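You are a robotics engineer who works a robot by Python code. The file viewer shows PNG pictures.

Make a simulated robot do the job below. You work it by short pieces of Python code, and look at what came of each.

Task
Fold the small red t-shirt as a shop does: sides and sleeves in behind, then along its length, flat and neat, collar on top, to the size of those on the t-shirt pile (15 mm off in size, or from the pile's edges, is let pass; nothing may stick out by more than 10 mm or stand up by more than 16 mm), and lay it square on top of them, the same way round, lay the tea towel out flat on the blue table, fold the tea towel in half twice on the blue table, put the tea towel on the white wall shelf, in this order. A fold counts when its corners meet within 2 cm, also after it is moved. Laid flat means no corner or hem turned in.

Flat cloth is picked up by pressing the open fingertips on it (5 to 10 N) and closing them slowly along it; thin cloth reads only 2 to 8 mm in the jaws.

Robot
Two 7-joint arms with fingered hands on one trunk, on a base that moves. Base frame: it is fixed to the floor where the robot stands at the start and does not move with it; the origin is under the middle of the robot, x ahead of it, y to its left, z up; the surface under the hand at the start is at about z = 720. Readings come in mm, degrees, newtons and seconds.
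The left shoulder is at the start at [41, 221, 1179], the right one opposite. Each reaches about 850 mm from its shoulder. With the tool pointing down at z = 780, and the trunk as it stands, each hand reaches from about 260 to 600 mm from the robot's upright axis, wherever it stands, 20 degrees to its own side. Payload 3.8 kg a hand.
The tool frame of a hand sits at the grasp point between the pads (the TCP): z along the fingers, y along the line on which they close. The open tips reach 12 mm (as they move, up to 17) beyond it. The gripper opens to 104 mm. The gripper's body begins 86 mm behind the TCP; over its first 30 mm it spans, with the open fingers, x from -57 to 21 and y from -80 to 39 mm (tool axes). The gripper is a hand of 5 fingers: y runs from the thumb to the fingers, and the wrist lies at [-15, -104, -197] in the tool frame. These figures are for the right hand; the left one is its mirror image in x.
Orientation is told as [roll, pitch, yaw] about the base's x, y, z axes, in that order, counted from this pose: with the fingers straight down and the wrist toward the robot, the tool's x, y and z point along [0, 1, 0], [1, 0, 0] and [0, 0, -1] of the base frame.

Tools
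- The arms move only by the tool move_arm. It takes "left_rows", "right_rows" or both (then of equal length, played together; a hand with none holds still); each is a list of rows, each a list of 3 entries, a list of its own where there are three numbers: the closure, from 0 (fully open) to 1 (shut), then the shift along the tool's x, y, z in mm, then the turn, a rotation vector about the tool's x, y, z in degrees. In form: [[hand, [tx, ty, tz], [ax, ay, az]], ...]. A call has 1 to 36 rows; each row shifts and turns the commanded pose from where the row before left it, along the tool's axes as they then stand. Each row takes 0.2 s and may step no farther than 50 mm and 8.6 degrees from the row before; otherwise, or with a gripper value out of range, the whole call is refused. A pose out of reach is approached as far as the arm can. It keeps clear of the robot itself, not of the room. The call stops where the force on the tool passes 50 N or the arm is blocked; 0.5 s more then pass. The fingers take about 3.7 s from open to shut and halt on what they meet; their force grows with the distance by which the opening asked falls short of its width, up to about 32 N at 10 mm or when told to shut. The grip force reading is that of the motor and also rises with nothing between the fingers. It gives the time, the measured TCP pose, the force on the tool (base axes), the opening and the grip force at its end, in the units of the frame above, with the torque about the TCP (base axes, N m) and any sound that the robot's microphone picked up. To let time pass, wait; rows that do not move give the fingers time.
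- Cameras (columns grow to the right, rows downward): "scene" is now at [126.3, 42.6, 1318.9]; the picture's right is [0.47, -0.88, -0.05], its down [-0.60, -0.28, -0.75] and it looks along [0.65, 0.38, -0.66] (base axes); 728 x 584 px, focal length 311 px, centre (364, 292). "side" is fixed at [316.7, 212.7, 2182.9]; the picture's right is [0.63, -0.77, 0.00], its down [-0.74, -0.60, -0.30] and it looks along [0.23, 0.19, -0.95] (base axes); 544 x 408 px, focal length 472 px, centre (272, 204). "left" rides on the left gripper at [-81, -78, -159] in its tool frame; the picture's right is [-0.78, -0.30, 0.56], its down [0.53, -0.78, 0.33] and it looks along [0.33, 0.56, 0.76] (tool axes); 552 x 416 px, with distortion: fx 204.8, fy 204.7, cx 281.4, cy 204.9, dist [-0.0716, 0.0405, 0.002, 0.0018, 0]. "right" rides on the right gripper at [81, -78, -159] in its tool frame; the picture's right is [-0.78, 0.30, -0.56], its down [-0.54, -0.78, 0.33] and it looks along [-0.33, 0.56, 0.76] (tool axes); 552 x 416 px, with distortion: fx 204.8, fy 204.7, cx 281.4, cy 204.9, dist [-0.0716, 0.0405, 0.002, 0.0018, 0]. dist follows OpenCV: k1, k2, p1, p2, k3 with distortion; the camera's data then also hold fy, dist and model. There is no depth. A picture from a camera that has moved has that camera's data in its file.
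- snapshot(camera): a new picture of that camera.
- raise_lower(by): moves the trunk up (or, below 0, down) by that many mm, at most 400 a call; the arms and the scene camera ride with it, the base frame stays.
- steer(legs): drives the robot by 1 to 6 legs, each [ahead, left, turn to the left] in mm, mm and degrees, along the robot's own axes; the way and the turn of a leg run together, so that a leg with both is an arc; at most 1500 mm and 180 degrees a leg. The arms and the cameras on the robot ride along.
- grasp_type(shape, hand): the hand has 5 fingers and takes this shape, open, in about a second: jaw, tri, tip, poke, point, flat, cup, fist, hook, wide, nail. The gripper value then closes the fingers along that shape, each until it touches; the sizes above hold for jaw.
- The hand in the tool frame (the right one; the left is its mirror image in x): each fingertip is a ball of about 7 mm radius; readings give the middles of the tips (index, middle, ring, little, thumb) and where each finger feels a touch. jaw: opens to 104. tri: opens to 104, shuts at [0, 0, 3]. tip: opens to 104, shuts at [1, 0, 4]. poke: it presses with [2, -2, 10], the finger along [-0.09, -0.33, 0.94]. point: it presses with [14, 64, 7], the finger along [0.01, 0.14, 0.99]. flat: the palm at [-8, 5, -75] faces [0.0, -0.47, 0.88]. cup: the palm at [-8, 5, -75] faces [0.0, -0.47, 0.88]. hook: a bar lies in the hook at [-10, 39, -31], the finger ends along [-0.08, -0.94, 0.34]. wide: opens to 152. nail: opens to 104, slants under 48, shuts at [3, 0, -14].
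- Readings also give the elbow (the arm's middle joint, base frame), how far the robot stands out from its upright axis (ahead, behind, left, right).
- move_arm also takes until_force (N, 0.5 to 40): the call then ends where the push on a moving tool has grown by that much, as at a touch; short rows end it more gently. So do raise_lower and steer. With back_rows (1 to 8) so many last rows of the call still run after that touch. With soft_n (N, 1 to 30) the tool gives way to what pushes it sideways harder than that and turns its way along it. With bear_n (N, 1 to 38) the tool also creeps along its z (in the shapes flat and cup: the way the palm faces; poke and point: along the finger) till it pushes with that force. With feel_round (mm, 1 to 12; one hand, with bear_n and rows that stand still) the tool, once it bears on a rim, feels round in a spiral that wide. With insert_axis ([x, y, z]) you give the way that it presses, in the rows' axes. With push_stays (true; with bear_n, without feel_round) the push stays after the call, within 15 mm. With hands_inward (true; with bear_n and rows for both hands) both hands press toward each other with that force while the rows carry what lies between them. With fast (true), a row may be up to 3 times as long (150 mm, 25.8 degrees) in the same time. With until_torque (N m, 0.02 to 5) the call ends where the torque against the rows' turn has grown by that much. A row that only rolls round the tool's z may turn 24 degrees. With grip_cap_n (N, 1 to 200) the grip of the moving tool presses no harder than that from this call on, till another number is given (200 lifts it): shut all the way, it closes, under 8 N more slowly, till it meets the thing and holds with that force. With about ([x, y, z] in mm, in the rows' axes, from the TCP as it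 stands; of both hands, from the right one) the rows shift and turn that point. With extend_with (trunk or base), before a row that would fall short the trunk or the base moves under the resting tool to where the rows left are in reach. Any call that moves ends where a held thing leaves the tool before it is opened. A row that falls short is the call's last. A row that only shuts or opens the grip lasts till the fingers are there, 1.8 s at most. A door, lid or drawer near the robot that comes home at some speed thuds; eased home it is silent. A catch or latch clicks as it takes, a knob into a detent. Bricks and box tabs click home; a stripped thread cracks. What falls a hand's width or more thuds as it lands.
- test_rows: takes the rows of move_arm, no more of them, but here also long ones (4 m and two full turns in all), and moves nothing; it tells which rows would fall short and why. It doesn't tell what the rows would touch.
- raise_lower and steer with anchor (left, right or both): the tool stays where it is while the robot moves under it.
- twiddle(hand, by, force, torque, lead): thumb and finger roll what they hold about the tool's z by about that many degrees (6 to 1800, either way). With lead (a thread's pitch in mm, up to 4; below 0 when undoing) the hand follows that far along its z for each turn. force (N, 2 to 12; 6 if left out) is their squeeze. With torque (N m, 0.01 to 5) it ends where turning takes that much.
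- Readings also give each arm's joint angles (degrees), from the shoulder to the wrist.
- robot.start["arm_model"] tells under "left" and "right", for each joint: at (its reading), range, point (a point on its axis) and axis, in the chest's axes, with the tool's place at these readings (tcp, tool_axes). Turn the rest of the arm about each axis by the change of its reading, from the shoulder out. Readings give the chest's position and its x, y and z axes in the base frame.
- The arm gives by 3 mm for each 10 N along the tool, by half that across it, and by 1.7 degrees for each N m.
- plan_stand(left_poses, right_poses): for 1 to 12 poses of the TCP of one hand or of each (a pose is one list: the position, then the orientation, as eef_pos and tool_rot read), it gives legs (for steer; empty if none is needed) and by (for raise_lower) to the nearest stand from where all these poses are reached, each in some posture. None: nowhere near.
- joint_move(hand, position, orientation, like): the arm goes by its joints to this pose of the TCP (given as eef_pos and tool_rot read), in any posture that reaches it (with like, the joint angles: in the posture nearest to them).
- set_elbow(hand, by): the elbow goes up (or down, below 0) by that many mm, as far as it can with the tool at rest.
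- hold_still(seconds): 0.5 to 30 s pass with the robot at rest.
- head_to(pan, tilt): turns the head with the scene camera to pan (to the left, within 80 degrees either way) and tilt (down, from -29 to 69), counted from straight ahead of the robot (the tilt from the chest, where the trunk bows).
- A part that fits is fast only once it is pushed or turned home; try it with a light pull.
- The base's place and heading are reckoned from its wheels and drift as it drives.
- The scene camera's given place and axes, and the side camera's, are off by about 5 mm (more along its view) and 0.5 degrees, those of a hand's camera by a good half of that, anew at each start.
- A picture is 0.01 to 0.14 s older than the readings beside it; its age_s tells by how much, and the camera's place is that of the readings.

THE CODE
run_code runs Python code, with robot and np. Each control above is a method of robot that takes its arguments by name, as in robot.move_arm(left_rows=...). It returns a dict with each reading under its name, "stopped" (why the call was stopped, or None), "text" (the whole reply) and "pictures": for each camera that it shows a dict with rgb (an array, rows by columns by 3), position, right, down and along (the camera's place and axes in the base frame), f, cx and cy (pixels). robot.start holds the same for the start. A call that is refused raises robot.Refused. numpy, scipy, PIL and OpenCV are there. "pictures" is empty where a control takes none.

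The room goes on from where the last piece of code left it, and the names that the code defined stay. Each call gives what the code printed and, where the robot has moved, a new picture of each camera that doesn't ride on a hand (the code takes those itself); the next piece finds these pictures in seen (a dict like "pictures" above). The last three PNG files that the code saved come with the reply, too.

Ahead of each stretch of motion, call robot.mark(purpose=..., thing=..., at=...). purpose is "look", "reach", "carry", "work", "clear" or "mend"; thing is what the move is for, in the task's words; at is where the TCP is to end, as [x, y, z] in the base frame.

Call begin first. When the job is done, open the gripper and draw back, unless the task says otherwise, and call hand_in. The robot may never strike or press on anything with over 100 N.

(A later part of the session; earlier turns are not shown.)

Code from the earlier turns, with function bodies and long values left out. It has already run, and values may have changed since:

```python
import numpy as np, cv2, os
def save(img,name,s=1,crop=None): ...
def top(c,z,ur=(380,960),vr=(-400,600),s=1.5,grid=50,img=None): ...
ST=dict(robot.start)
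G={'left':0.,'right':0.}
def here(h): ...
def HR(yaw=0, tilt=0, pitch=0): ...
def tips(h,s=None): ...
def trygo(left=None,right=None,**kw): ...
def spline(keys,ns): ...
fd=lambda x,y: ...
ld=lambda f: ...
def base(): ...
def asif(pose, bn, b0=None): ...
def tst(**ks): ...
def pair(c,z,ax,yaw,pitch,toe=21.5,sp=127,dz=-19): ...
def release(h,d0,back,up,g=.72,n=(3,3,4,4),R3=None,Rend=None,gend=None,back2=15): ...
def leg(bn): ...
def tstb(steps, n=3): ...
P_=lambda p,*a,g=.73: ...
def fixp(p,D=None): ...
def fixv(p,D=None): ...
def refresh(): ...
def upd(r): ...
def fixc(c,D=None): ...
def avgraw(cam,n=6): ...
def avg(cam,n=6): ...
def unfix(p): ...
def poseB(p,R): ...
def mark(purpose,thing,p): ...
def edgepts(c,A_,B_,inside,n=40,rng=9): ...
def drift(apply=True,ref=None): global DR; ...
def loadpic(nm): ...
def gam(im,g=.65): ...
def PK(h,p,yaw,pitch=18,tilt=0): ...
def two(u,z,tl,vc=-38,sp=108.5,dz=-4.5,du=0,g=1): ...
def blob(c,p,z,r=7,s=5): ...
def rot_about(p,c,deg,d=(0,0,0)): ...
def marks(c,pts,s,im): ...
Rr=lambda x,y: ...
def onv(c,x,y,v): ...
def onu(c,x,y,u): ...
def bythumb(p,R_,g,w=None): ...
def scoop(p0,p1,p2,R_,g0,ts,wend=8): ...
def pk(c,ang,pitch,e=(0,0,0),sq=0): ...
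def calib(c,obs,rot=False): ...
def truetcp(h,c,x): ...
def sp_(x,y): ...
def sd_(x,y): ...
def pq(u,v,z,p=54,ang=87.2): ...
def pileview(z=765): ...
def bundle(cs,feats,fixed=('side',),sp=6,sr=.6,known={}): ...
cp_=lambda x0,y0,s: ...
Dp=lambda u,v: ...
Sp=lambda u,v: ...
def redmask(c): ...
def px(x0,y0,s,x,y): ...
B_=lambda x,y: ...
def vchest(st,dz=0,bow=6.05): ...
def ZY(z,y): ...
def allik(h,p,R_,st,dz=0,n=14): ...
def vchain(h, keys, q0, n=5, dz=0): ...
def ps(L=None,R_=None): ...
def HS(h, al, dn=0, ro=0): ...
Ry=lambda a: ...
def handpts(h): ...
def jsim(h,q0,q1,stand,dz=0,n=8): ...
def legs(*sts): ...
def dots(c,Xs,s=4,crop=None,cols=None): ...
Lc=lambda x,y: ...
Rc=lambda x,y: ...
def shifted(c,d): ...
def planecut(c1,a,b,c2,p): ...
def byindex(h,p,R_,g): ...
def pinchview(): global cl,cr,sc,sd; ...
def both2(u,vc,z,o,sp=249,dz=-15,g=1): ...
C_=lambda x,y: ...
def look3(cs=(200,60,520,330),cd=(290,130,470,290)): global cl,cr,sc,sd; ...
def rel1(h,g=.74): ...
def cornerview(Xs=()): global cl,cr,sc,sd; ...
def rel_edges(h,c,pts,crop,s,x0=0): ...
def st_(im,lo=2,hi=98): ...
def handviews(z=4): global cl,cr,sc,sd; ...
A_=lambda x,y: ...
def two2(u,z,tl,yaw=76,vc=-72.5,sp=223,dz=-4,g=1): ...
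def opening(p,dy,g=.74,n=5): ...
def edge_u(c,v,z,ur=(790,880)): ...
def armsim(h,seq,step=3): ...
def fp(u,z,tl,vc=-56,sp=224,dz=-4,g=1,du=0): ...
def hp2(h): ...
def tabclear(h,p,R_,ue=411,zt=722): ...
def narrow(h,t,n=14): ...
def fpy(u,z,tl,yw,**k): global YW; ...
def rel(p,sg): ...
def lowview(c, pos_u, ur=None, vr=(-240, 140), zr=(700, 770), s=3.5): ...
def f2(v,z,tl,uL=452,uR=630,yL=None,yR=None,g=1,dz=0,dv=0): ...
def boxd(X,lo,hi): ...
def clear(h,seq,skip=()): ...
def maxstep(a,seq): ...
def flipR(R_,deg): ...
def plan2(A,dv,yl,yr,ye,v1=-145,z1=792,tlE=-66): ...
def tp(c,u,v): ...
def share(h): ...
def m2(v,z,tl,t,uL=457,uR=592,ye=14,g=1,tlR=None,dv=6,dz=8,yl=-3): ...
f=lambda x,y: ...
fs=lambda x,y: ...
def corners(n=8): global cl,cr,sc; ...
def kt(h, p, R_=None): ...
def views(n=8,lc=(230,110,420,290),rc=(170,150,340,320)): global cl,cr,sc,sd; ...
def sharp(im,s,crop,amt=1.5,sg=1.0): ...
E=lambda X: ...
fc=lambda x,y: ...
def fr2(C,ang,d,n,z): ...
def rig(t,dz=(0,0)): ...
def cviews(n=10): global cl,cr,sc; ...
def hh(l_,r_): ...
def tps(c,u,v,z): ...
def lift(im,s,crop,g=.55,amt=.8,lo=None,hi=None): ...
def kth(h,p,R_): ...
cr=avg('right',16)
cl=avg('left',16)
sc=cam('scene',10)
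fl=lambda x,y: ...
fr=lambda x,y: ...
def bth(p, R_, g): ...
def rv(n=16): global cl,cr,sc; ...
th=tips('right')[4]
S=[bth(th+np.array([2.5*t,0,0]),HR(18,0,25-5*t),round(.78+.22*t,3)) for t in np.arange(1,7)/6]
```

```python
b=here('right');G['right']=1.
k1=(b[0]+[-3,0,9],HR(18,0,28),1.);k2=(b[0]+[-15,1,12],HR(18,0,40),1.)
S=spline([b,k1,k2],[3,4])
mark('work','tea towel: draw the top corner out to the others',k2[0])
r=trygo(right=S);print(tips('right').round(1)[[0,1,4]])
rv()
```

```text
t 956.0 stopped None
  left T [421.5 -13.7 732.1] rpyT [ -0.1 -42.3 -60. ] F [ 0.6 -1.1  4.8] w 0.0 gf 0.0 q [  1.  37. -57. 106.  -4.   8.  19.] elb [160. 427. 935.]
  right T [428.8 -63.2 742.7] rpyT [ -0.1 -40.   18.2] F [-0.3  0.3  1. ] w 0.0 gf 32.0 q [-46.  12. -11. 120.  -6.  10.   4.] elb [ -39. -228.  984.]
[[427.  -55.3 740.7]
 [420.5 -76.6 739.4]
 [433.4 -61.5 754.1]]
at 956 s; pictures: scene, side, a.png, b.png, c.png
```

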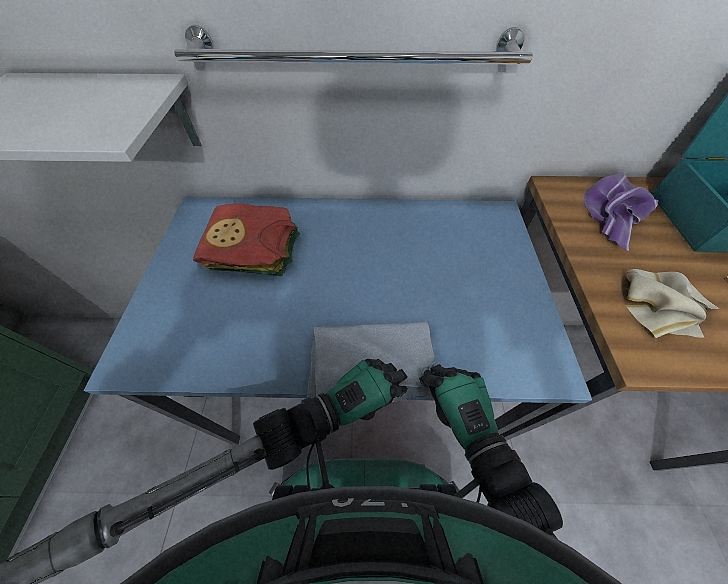

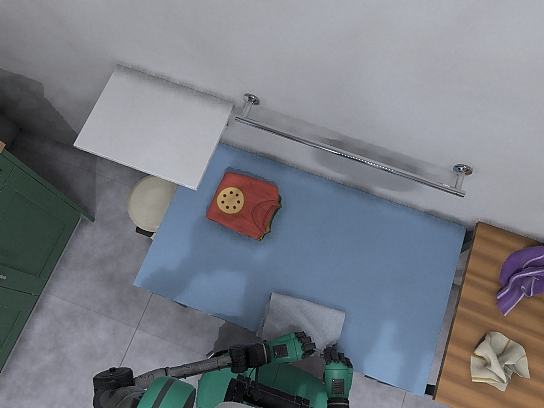

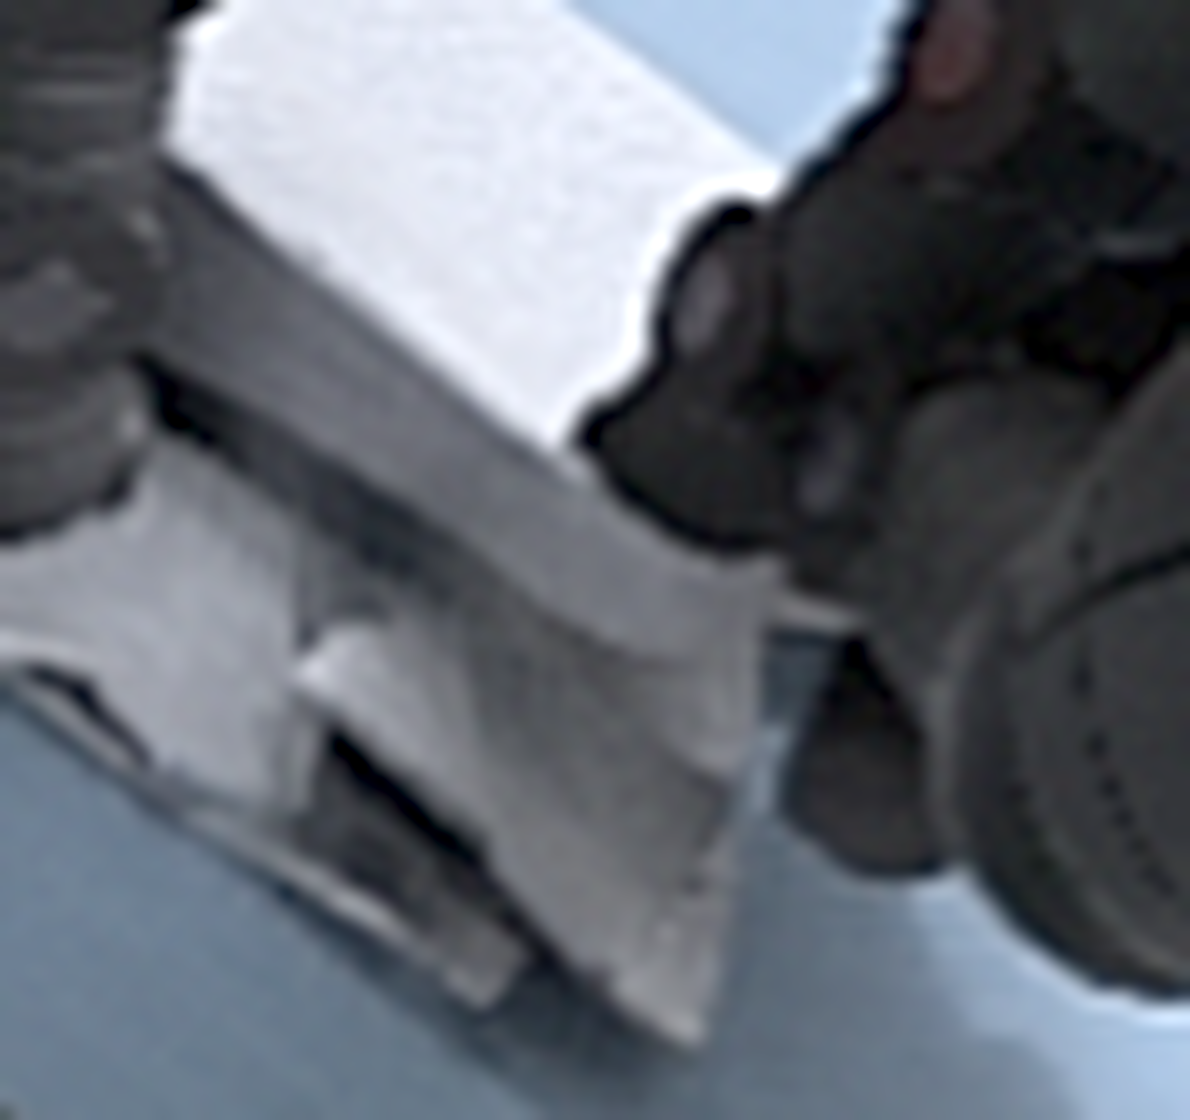

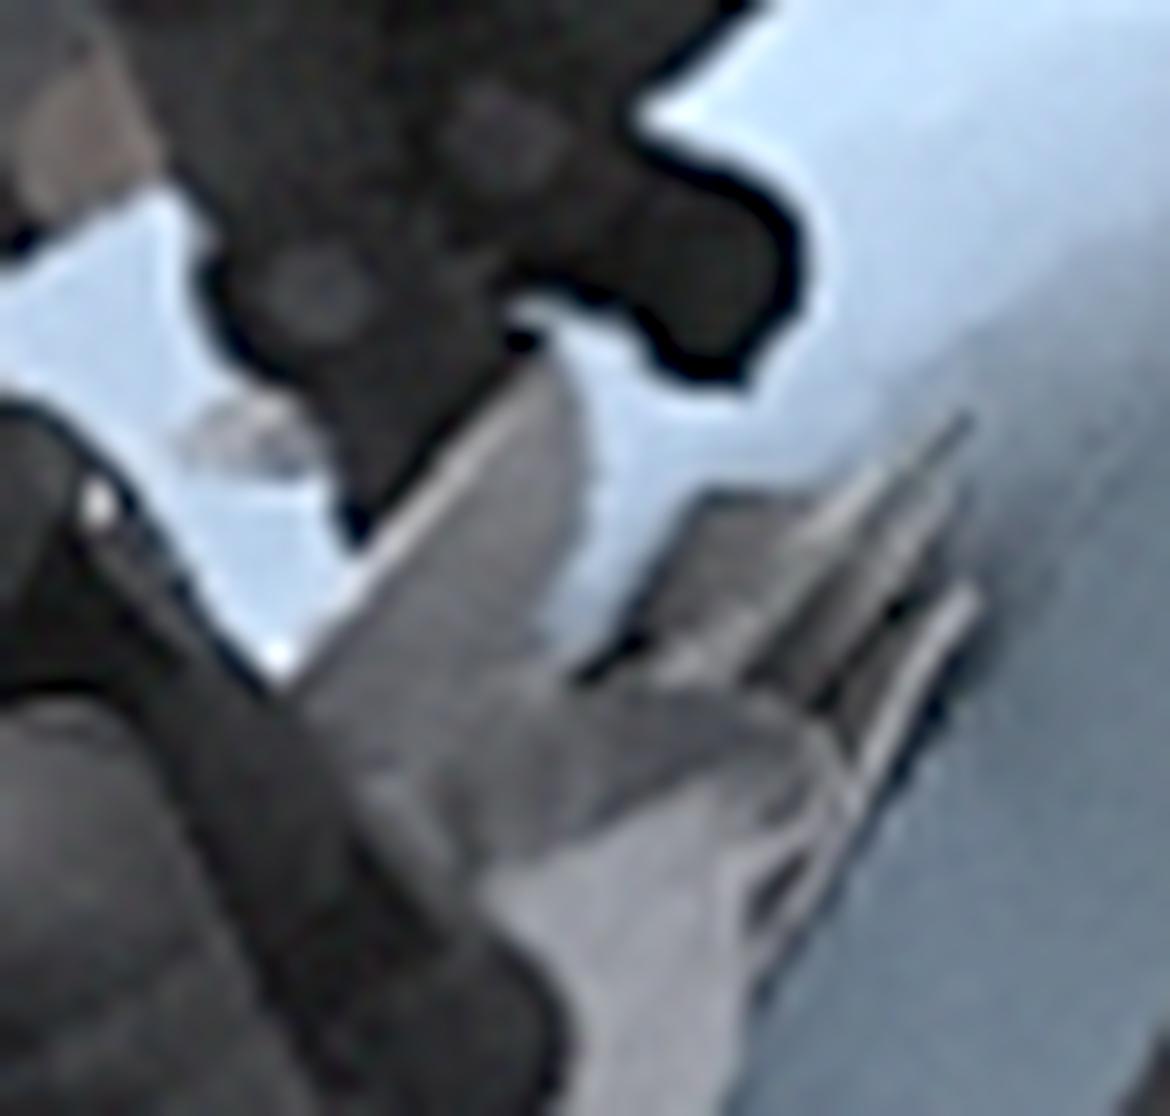

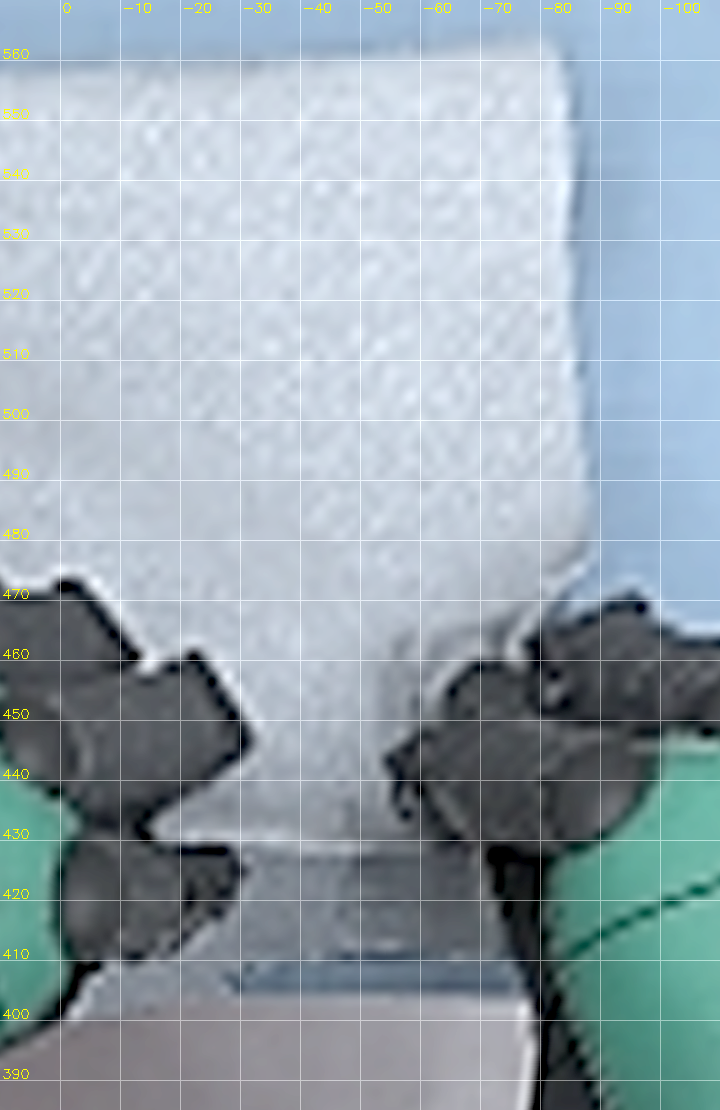

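```python
save(lift(top(sc,726,(380,590),(-120,190),3.8,10),1,(0,0,1178,798),.7,0),'c.png')
save(lift(cl['rgb'],7,(200,130,370,300),.7,.7),'b.png');save(lift(cr['rgb'],7,(170,150,340,310),.7,.7),'a.png')
print(r['text'])
```

```text
time: 956.0
left_eef_pos: [409.2, 132.0, 732.1]
left_tool_rot: [-0.1, -42.3, -40.0]
left_force: [0.9, -0.9, 4.8]
left_still pressing with: 4
left_moment: [0.07, 0.13, 0.0]
left_grip_width: 0.0
left_grip_force: 0.0
left_shape: poke
left_fingertips: [[-2.3, 3.2, 4.1], [8.9, -4.4, -46.5], [25.5, -7.2, -55.6], [36.9, -8.2, -60.6], [-5.9, -4.0, -40.8]]
left_joint angles: [1.3, 37.1, -56.7, 106.0, -3.7, 7.6, 19.1]
left_elbow: [12.9, 457.1, 935.1]
right_eef_pos: [433.0, 88.0, 742.7]
right_tool_rot: [-0.1, -40.0, 38.2]
right_force: [-0.4, 0.2, 1.0]
right_moment: [-0.1, 0.08, -0.07]
right_grip_width: 0.0
right_grip_force: 32.0
right_shape: tri
right_fingertips: [[8.1, -0.7, 2.0], [-10.1, -11.4, -5.2], [-24.8, -3.8, -65.8], [-37.1, -4.8, -71.4], [0.2, 11.1, -5.6]]
right_joint angles: [-46.1, 11.9, -11.0, 119.6, -6.1, 10.4, 4.2]
right_elbow: [50.1, -227.0, 983.9]
right joints allow a turn about the tool's z of: [20.0, -70.0]
trunk travel left (down, up): [-259.0, 197.0]
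robot x, y, heading: [110.3, 90.7, 20.5]
stands out: [340.0, 350.0, 460.0, 340.0]
chest position: [110.7, 90.6, 1187.1]
chest axes: [[0.9315, 0.3488, -0.1028], [-0.3507, 0.9365, -0.0002], [0.0962, 0.0362, 0.9947]]
head pan, tilt: [-0.1, 49.9]
stops so far: 1
at 956 s; pictures: c.png, b.png, a.png
```

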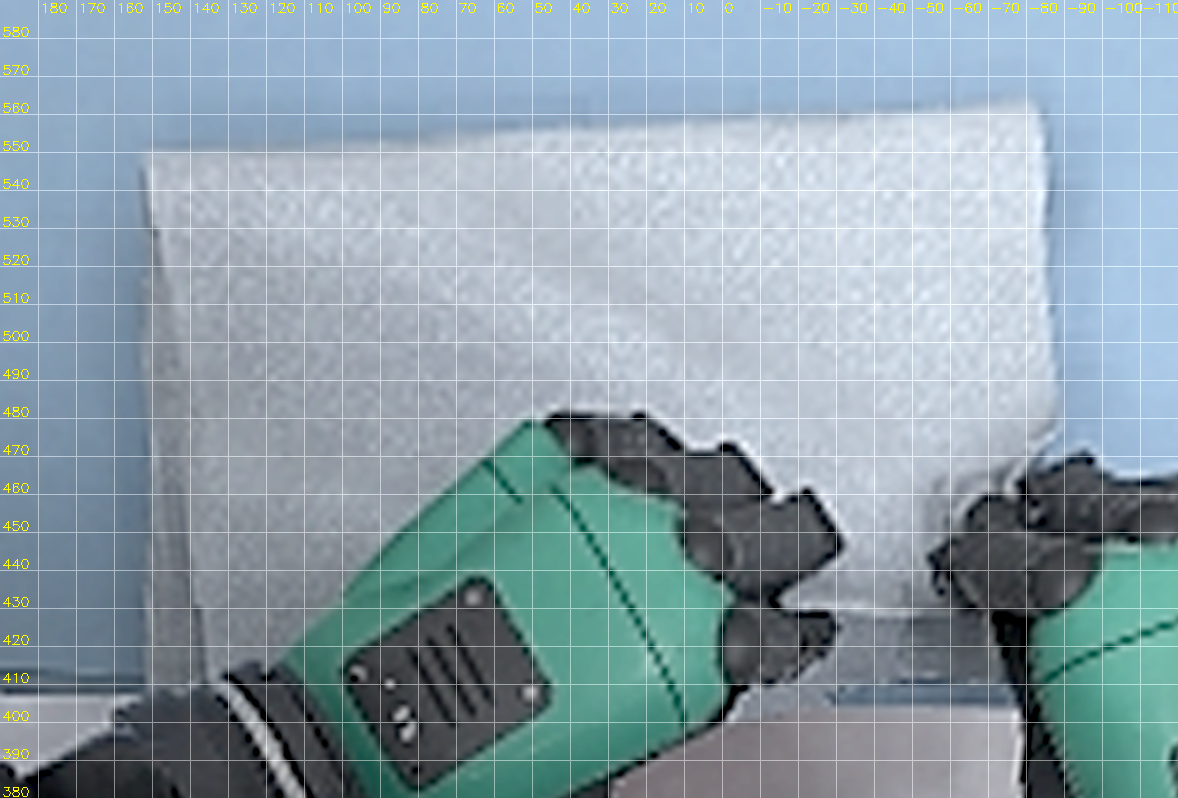

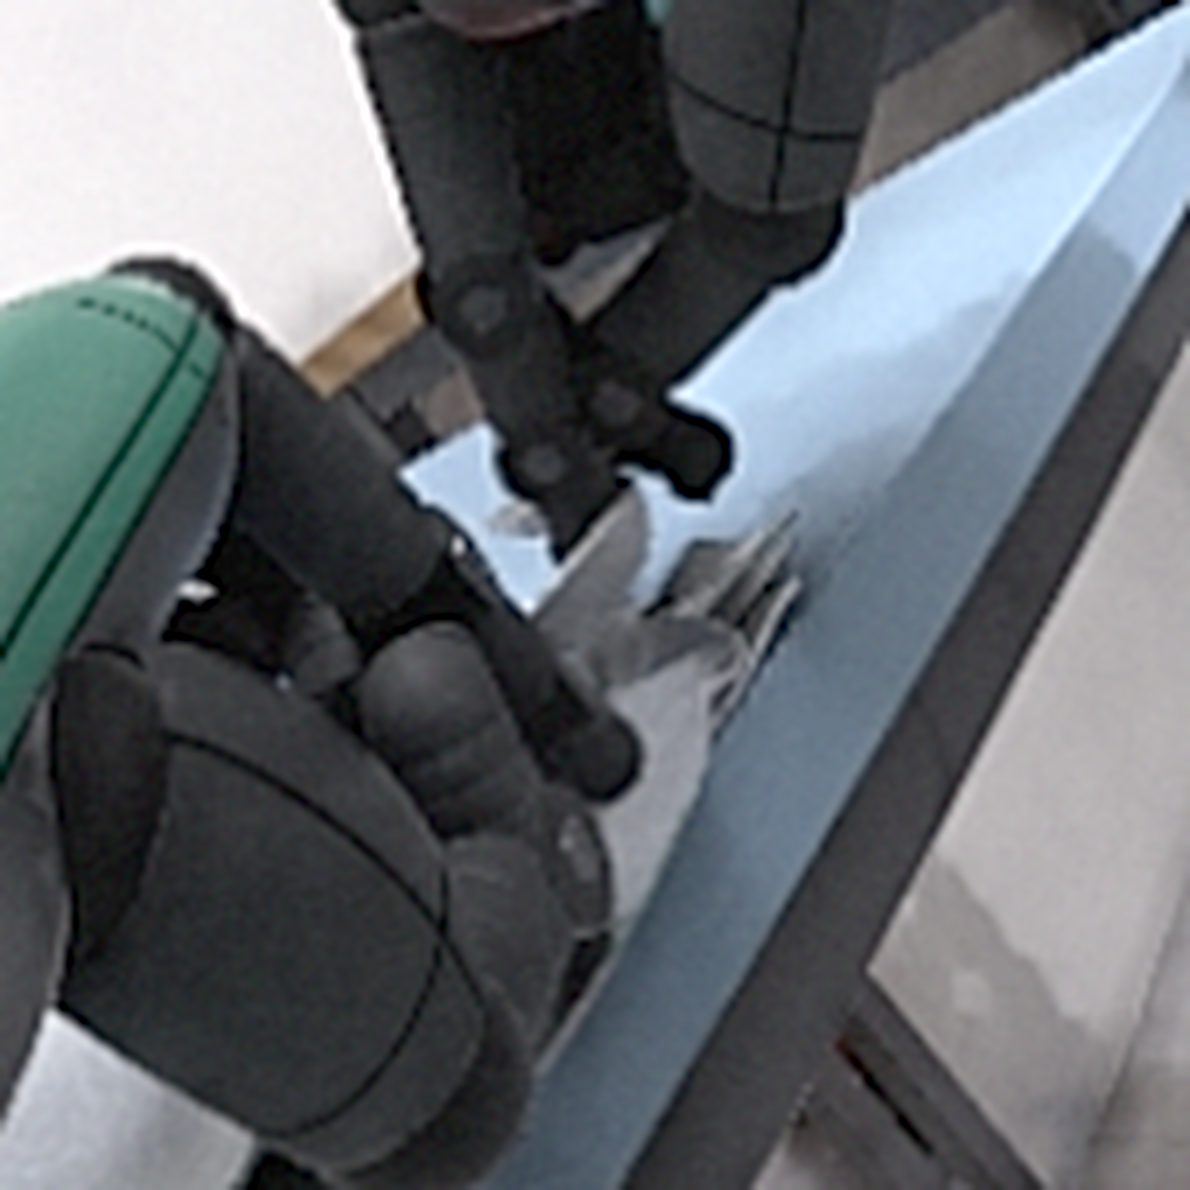

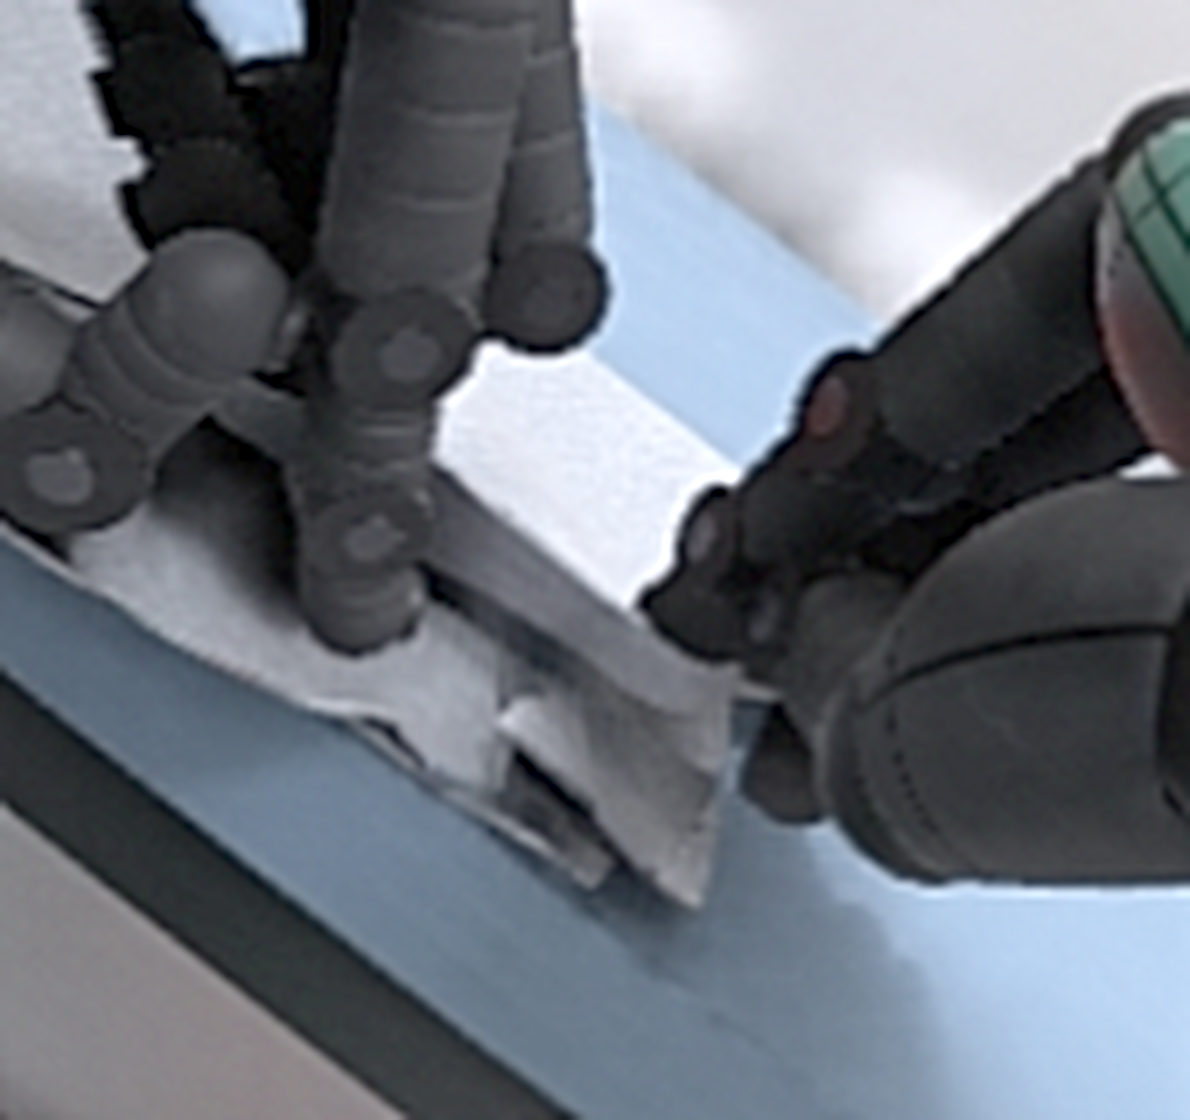

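```python
b=here('right')
S=[(b[0]+np.array([4,2,4])*t,b[1],round(1-.22*t,3)) for t in np.arange(1,7)/6]
mark('mend','tea towel: top corner caught between the fingers',S[-1][0])
r=trygo(right=S+[S[-1]]*4);print(tips('right').round(1)[[0,1,4]])
rv()
```

```text
t 958.5 stopped None
  left T [421.6 -13.9 732.1] rpyT [ -0.1 -42.4 -60. ] F [ 0.7 -1.1  4.9] w 0.0 gf 0.1 q [  1.  37. -57. 106.  -4.   8.  19.] elb [160. 427. 935.]
  right T [433.3 -61.7 745.8] rpyT [  0.  -39.9  18.1] F [-0.6  0.6  0.3] w 10.5 gf 0.1 q [-46.  12. -11. 120.  -6.   9.   4.] elb [ -37. -228.  982.]
[[433.5 -55.1 746.4]
 [428.5 -73.8 747.8]
 [437.3 -61.2 757.9]]
at 963 s; pictures: scene, side, a.png, b.png, c.png
```

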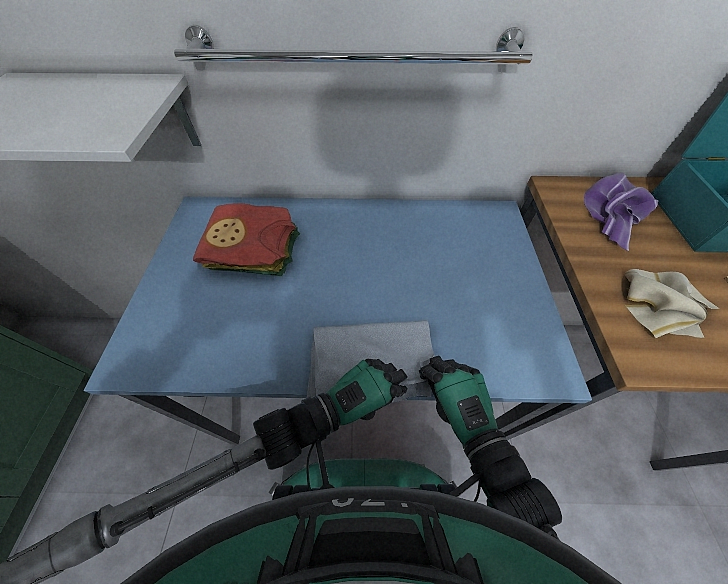

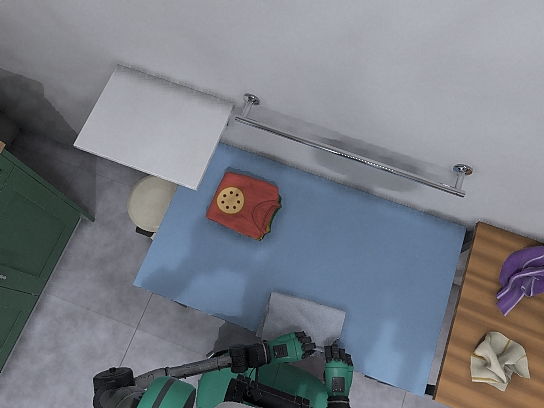

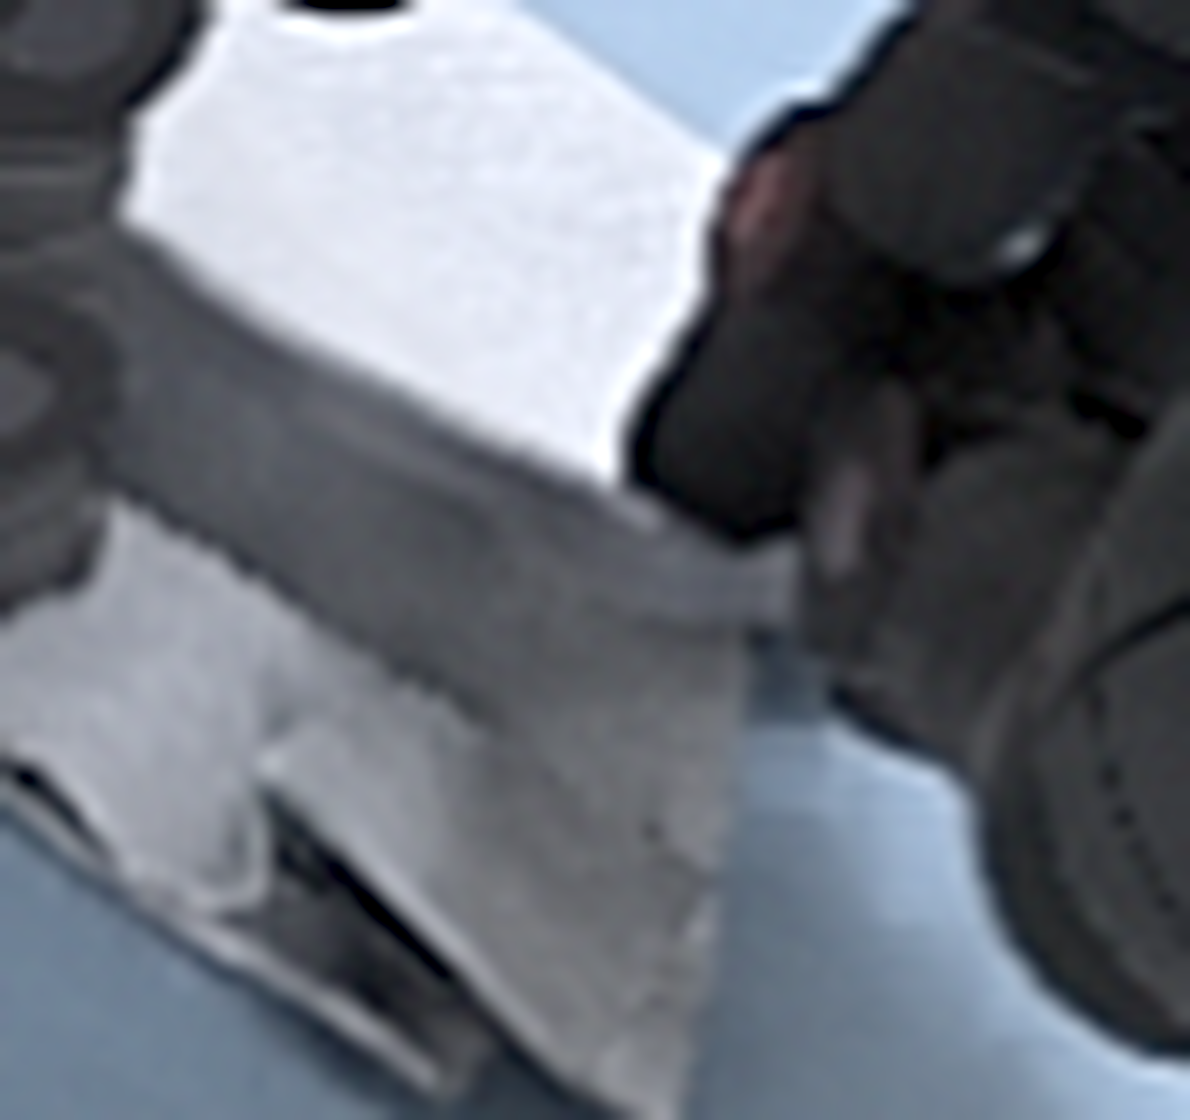

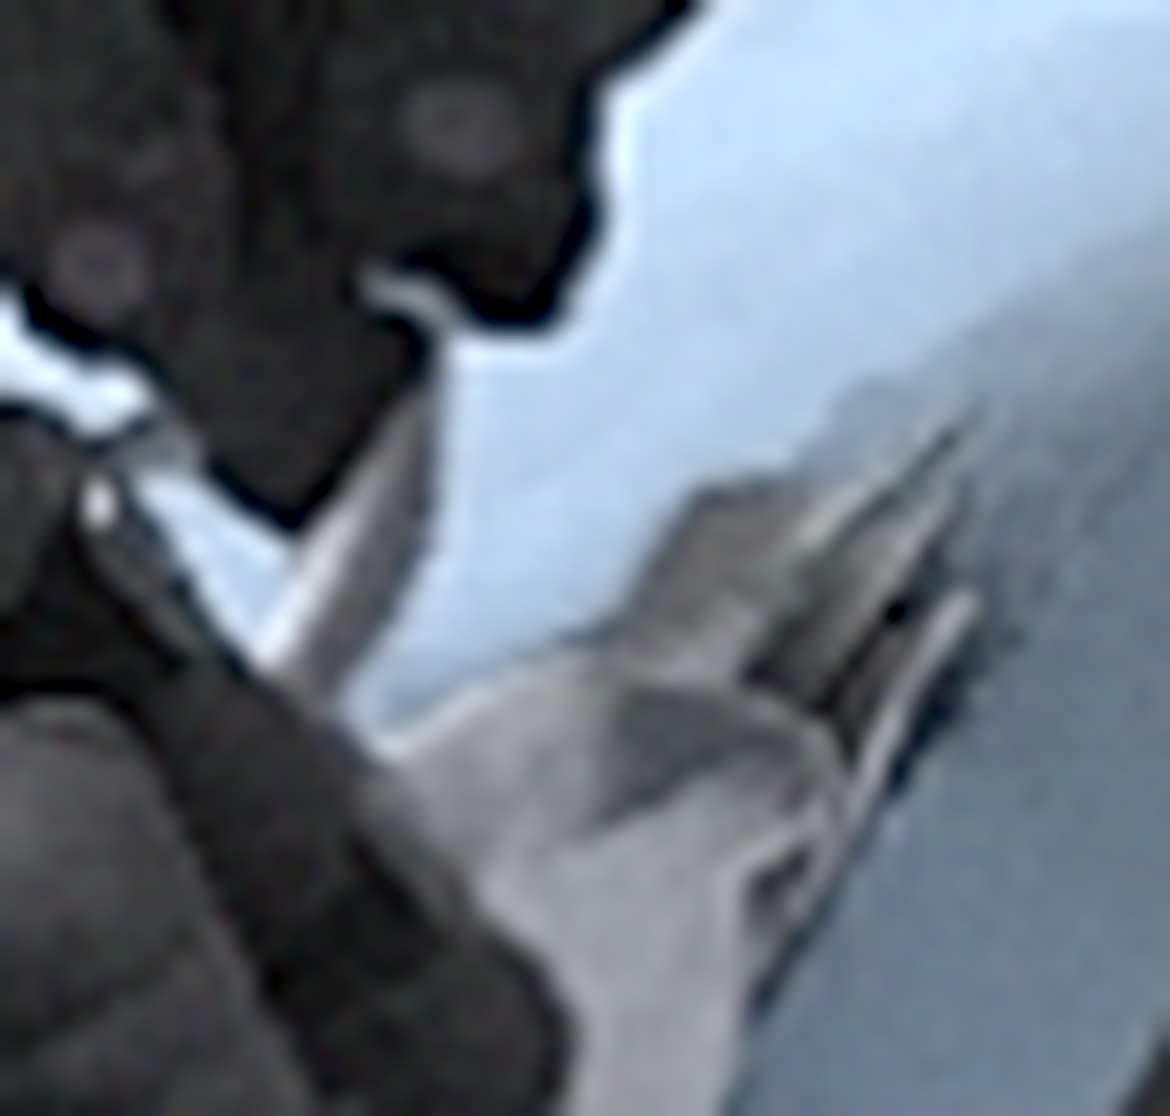

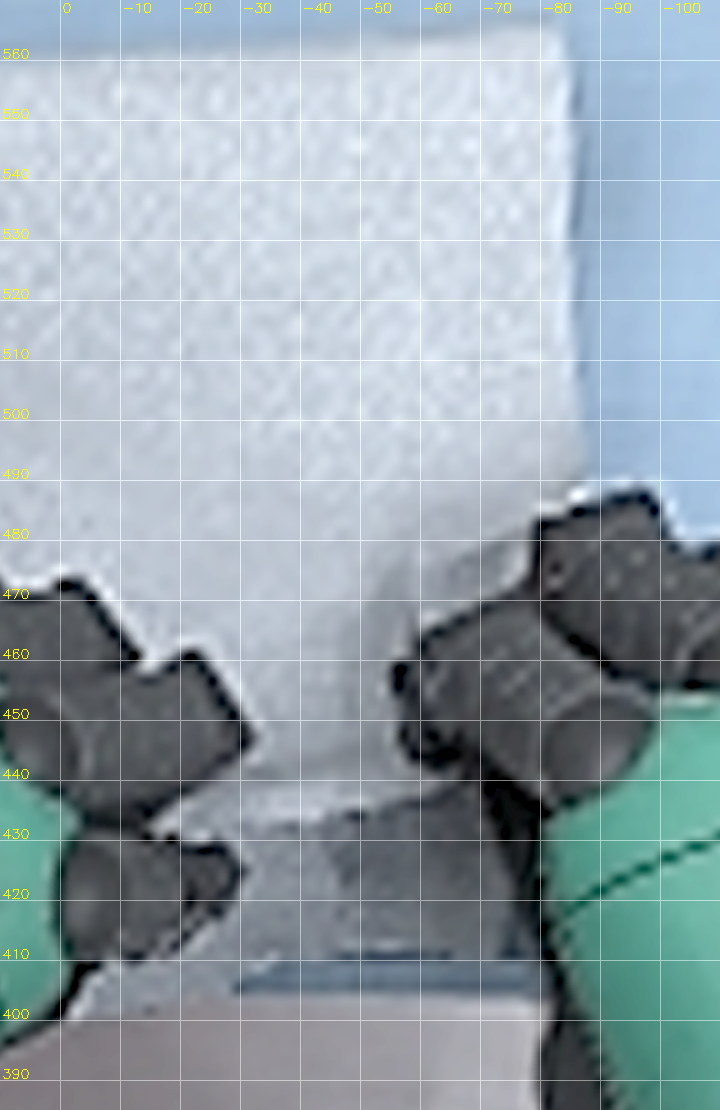

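```python
b=here('right')
S=[(b[0]+np.array([0,1,3])*t,b[1],round(.78-.18*t,3)) for t in np.arange(1,5)/4]
r=trygo(right=S+[S[-1]]*3);print(tips('right').round(1)[[0,1,4]],ST['right_fingertips'])
rv(10)
```

```text
t 985.7 stopped None
  left T [421.5 -13.8 732.1] rpyT [ -0.1 -42.4 -60. ] F [ 0.7 -0.8  4.8] w 0.0 gf 0.1 q [  1.  37. -57. 106.  -4.   8.  19.] elb [160. 427. 935.]
  right T [433.9 -60.4 749.3] rpyT [ -0.1 -39.9  18.2] F [-0.6  0.7  0.4] w 15.2 gf 0.0 q [-46.  12. -11. 121.  -6.   9.   4.] elb [ -38. -228.  983.]
[[434.9 -54.2 752.1]
 [432.7 -71.7 755.9]
 [438.  -59.9 762.5]] [[5.5, 4.0, -0.3], [-10.4, 0.7, -8.0], [-24.7, -7.2, -55.5], [-36.3, -8.5, -62.4], [-0.9, 11.6, -7.5]]
at 989 s; pictures: scene, side, a.png, b.png, c.png
```

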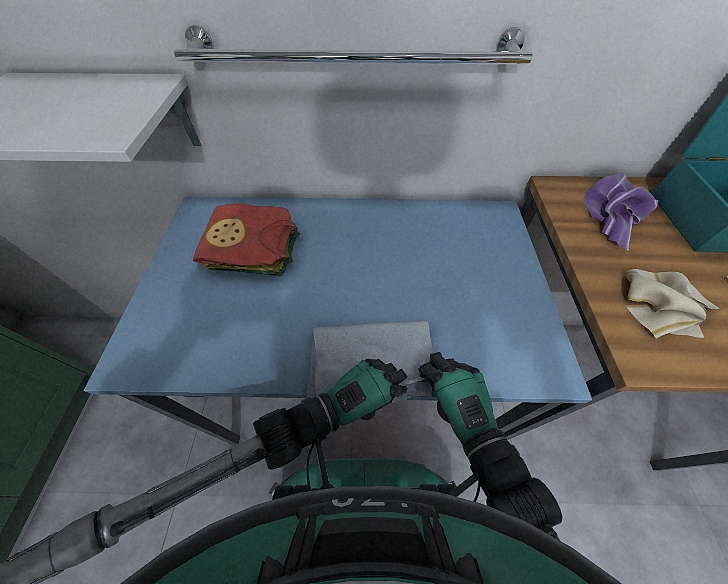

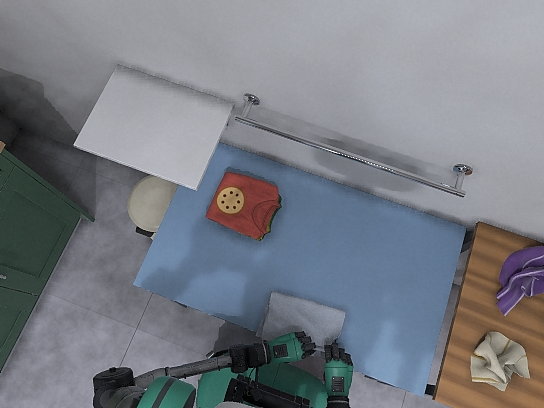

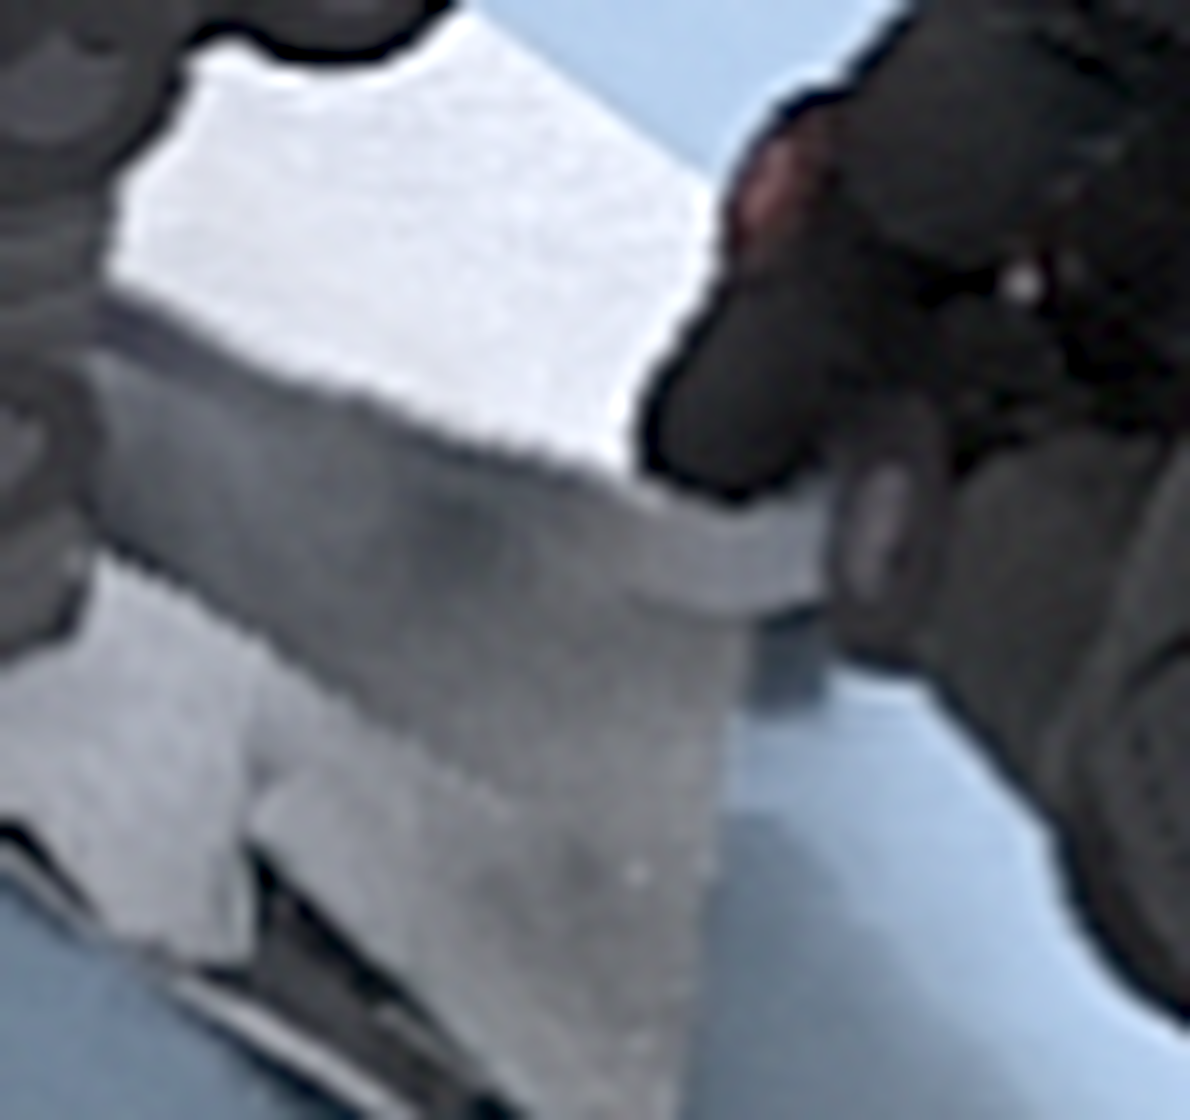

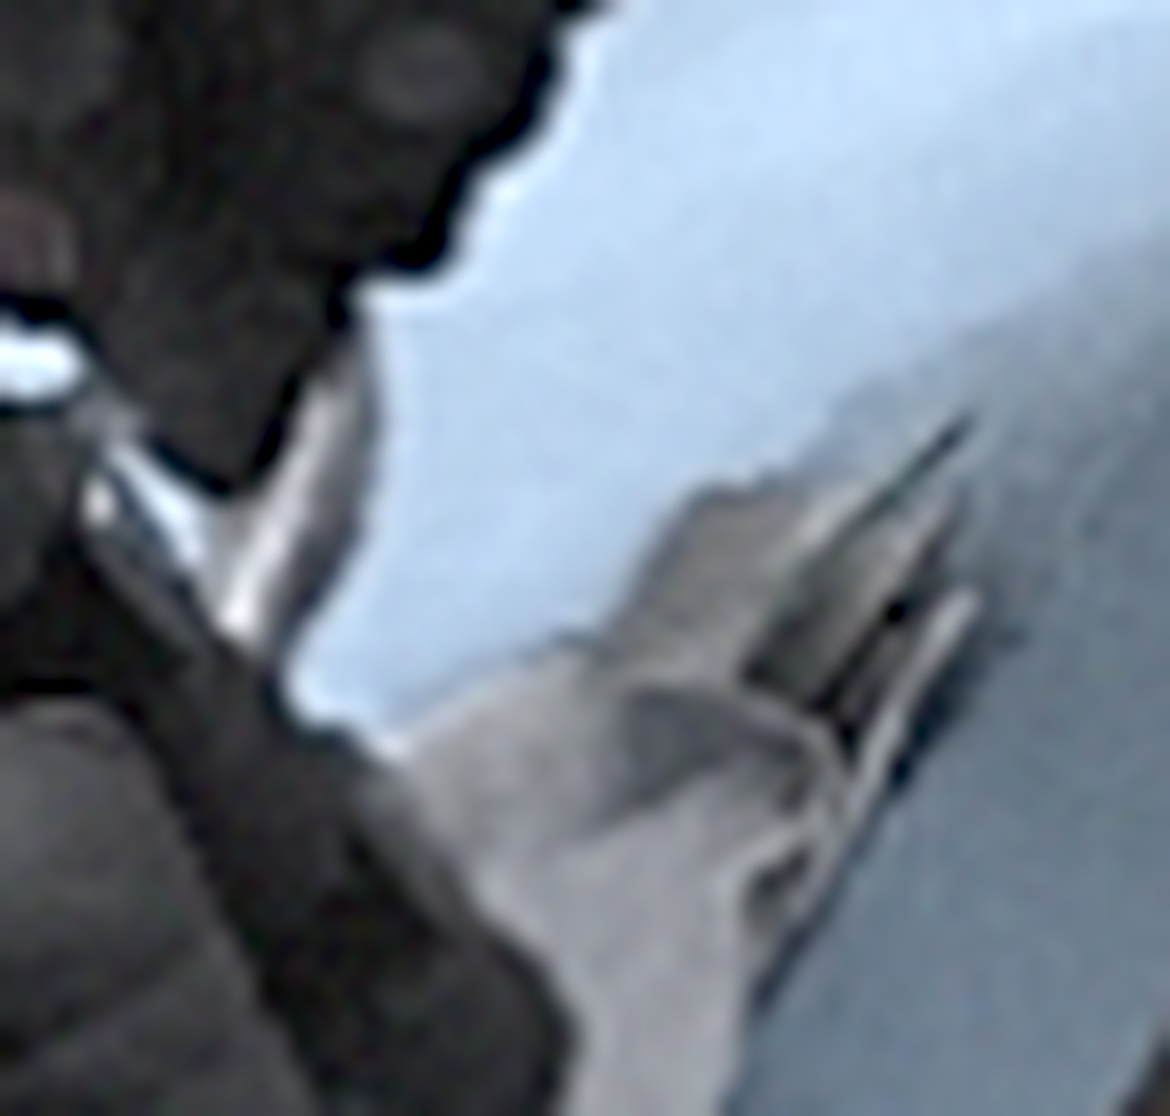

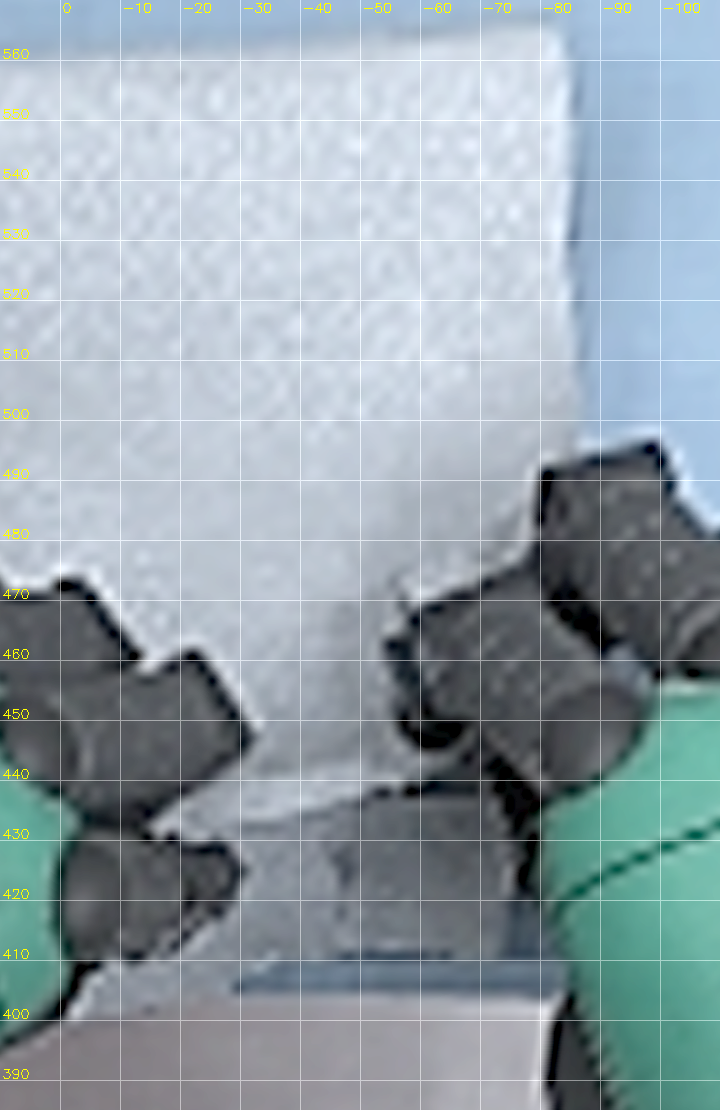

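```python
b=here('right')
S=[(b[0]+np.array([-2,0,0])*t,HR(18,0,40-15*t),round(.6-.2*t,3)) for t in np.arange(1,5)/4]
r=trygo(right=S+[S[-1]]*3);print(tips('right').round(1)[[0,1,4]],ST['right_fingertips'])
rv(6)
```

```text
t 992.7 stopped None
  left T [421.6 -13.9 732.1] rpyT [ -0.1 -42.4 -60. ] F [ 0.9 -1.1  5.1] w 0.0 gf 0.0 q [  1.  37. -57. 106.  -4.   8.  19.] elb [160. 427. 935.]
  right T [431.4 -60.3 749.1] rpyT [  0.2 -25.6  17.7] F [-0.9  0.3  0.5] w 9.0 gf 0.1 q [-44.  13. -13. 130.  -6. -16.   4.] elb [ -32. -233.  979.]
[[440.6 -51.7 751.3]
 [434.7 -70.2 757.7]
 [441.9 -59.9 759.7]] [[5.4, 11.2, 2.9], [-10.4, 3.8, -7.7], [-24.7, -7.2, -55.5], [-36.3, -8.5, -62.4], [-2.8, 13.7, -5.2]]
at 994 s; pictures: scene, side, a.png, b.png, c.png
```

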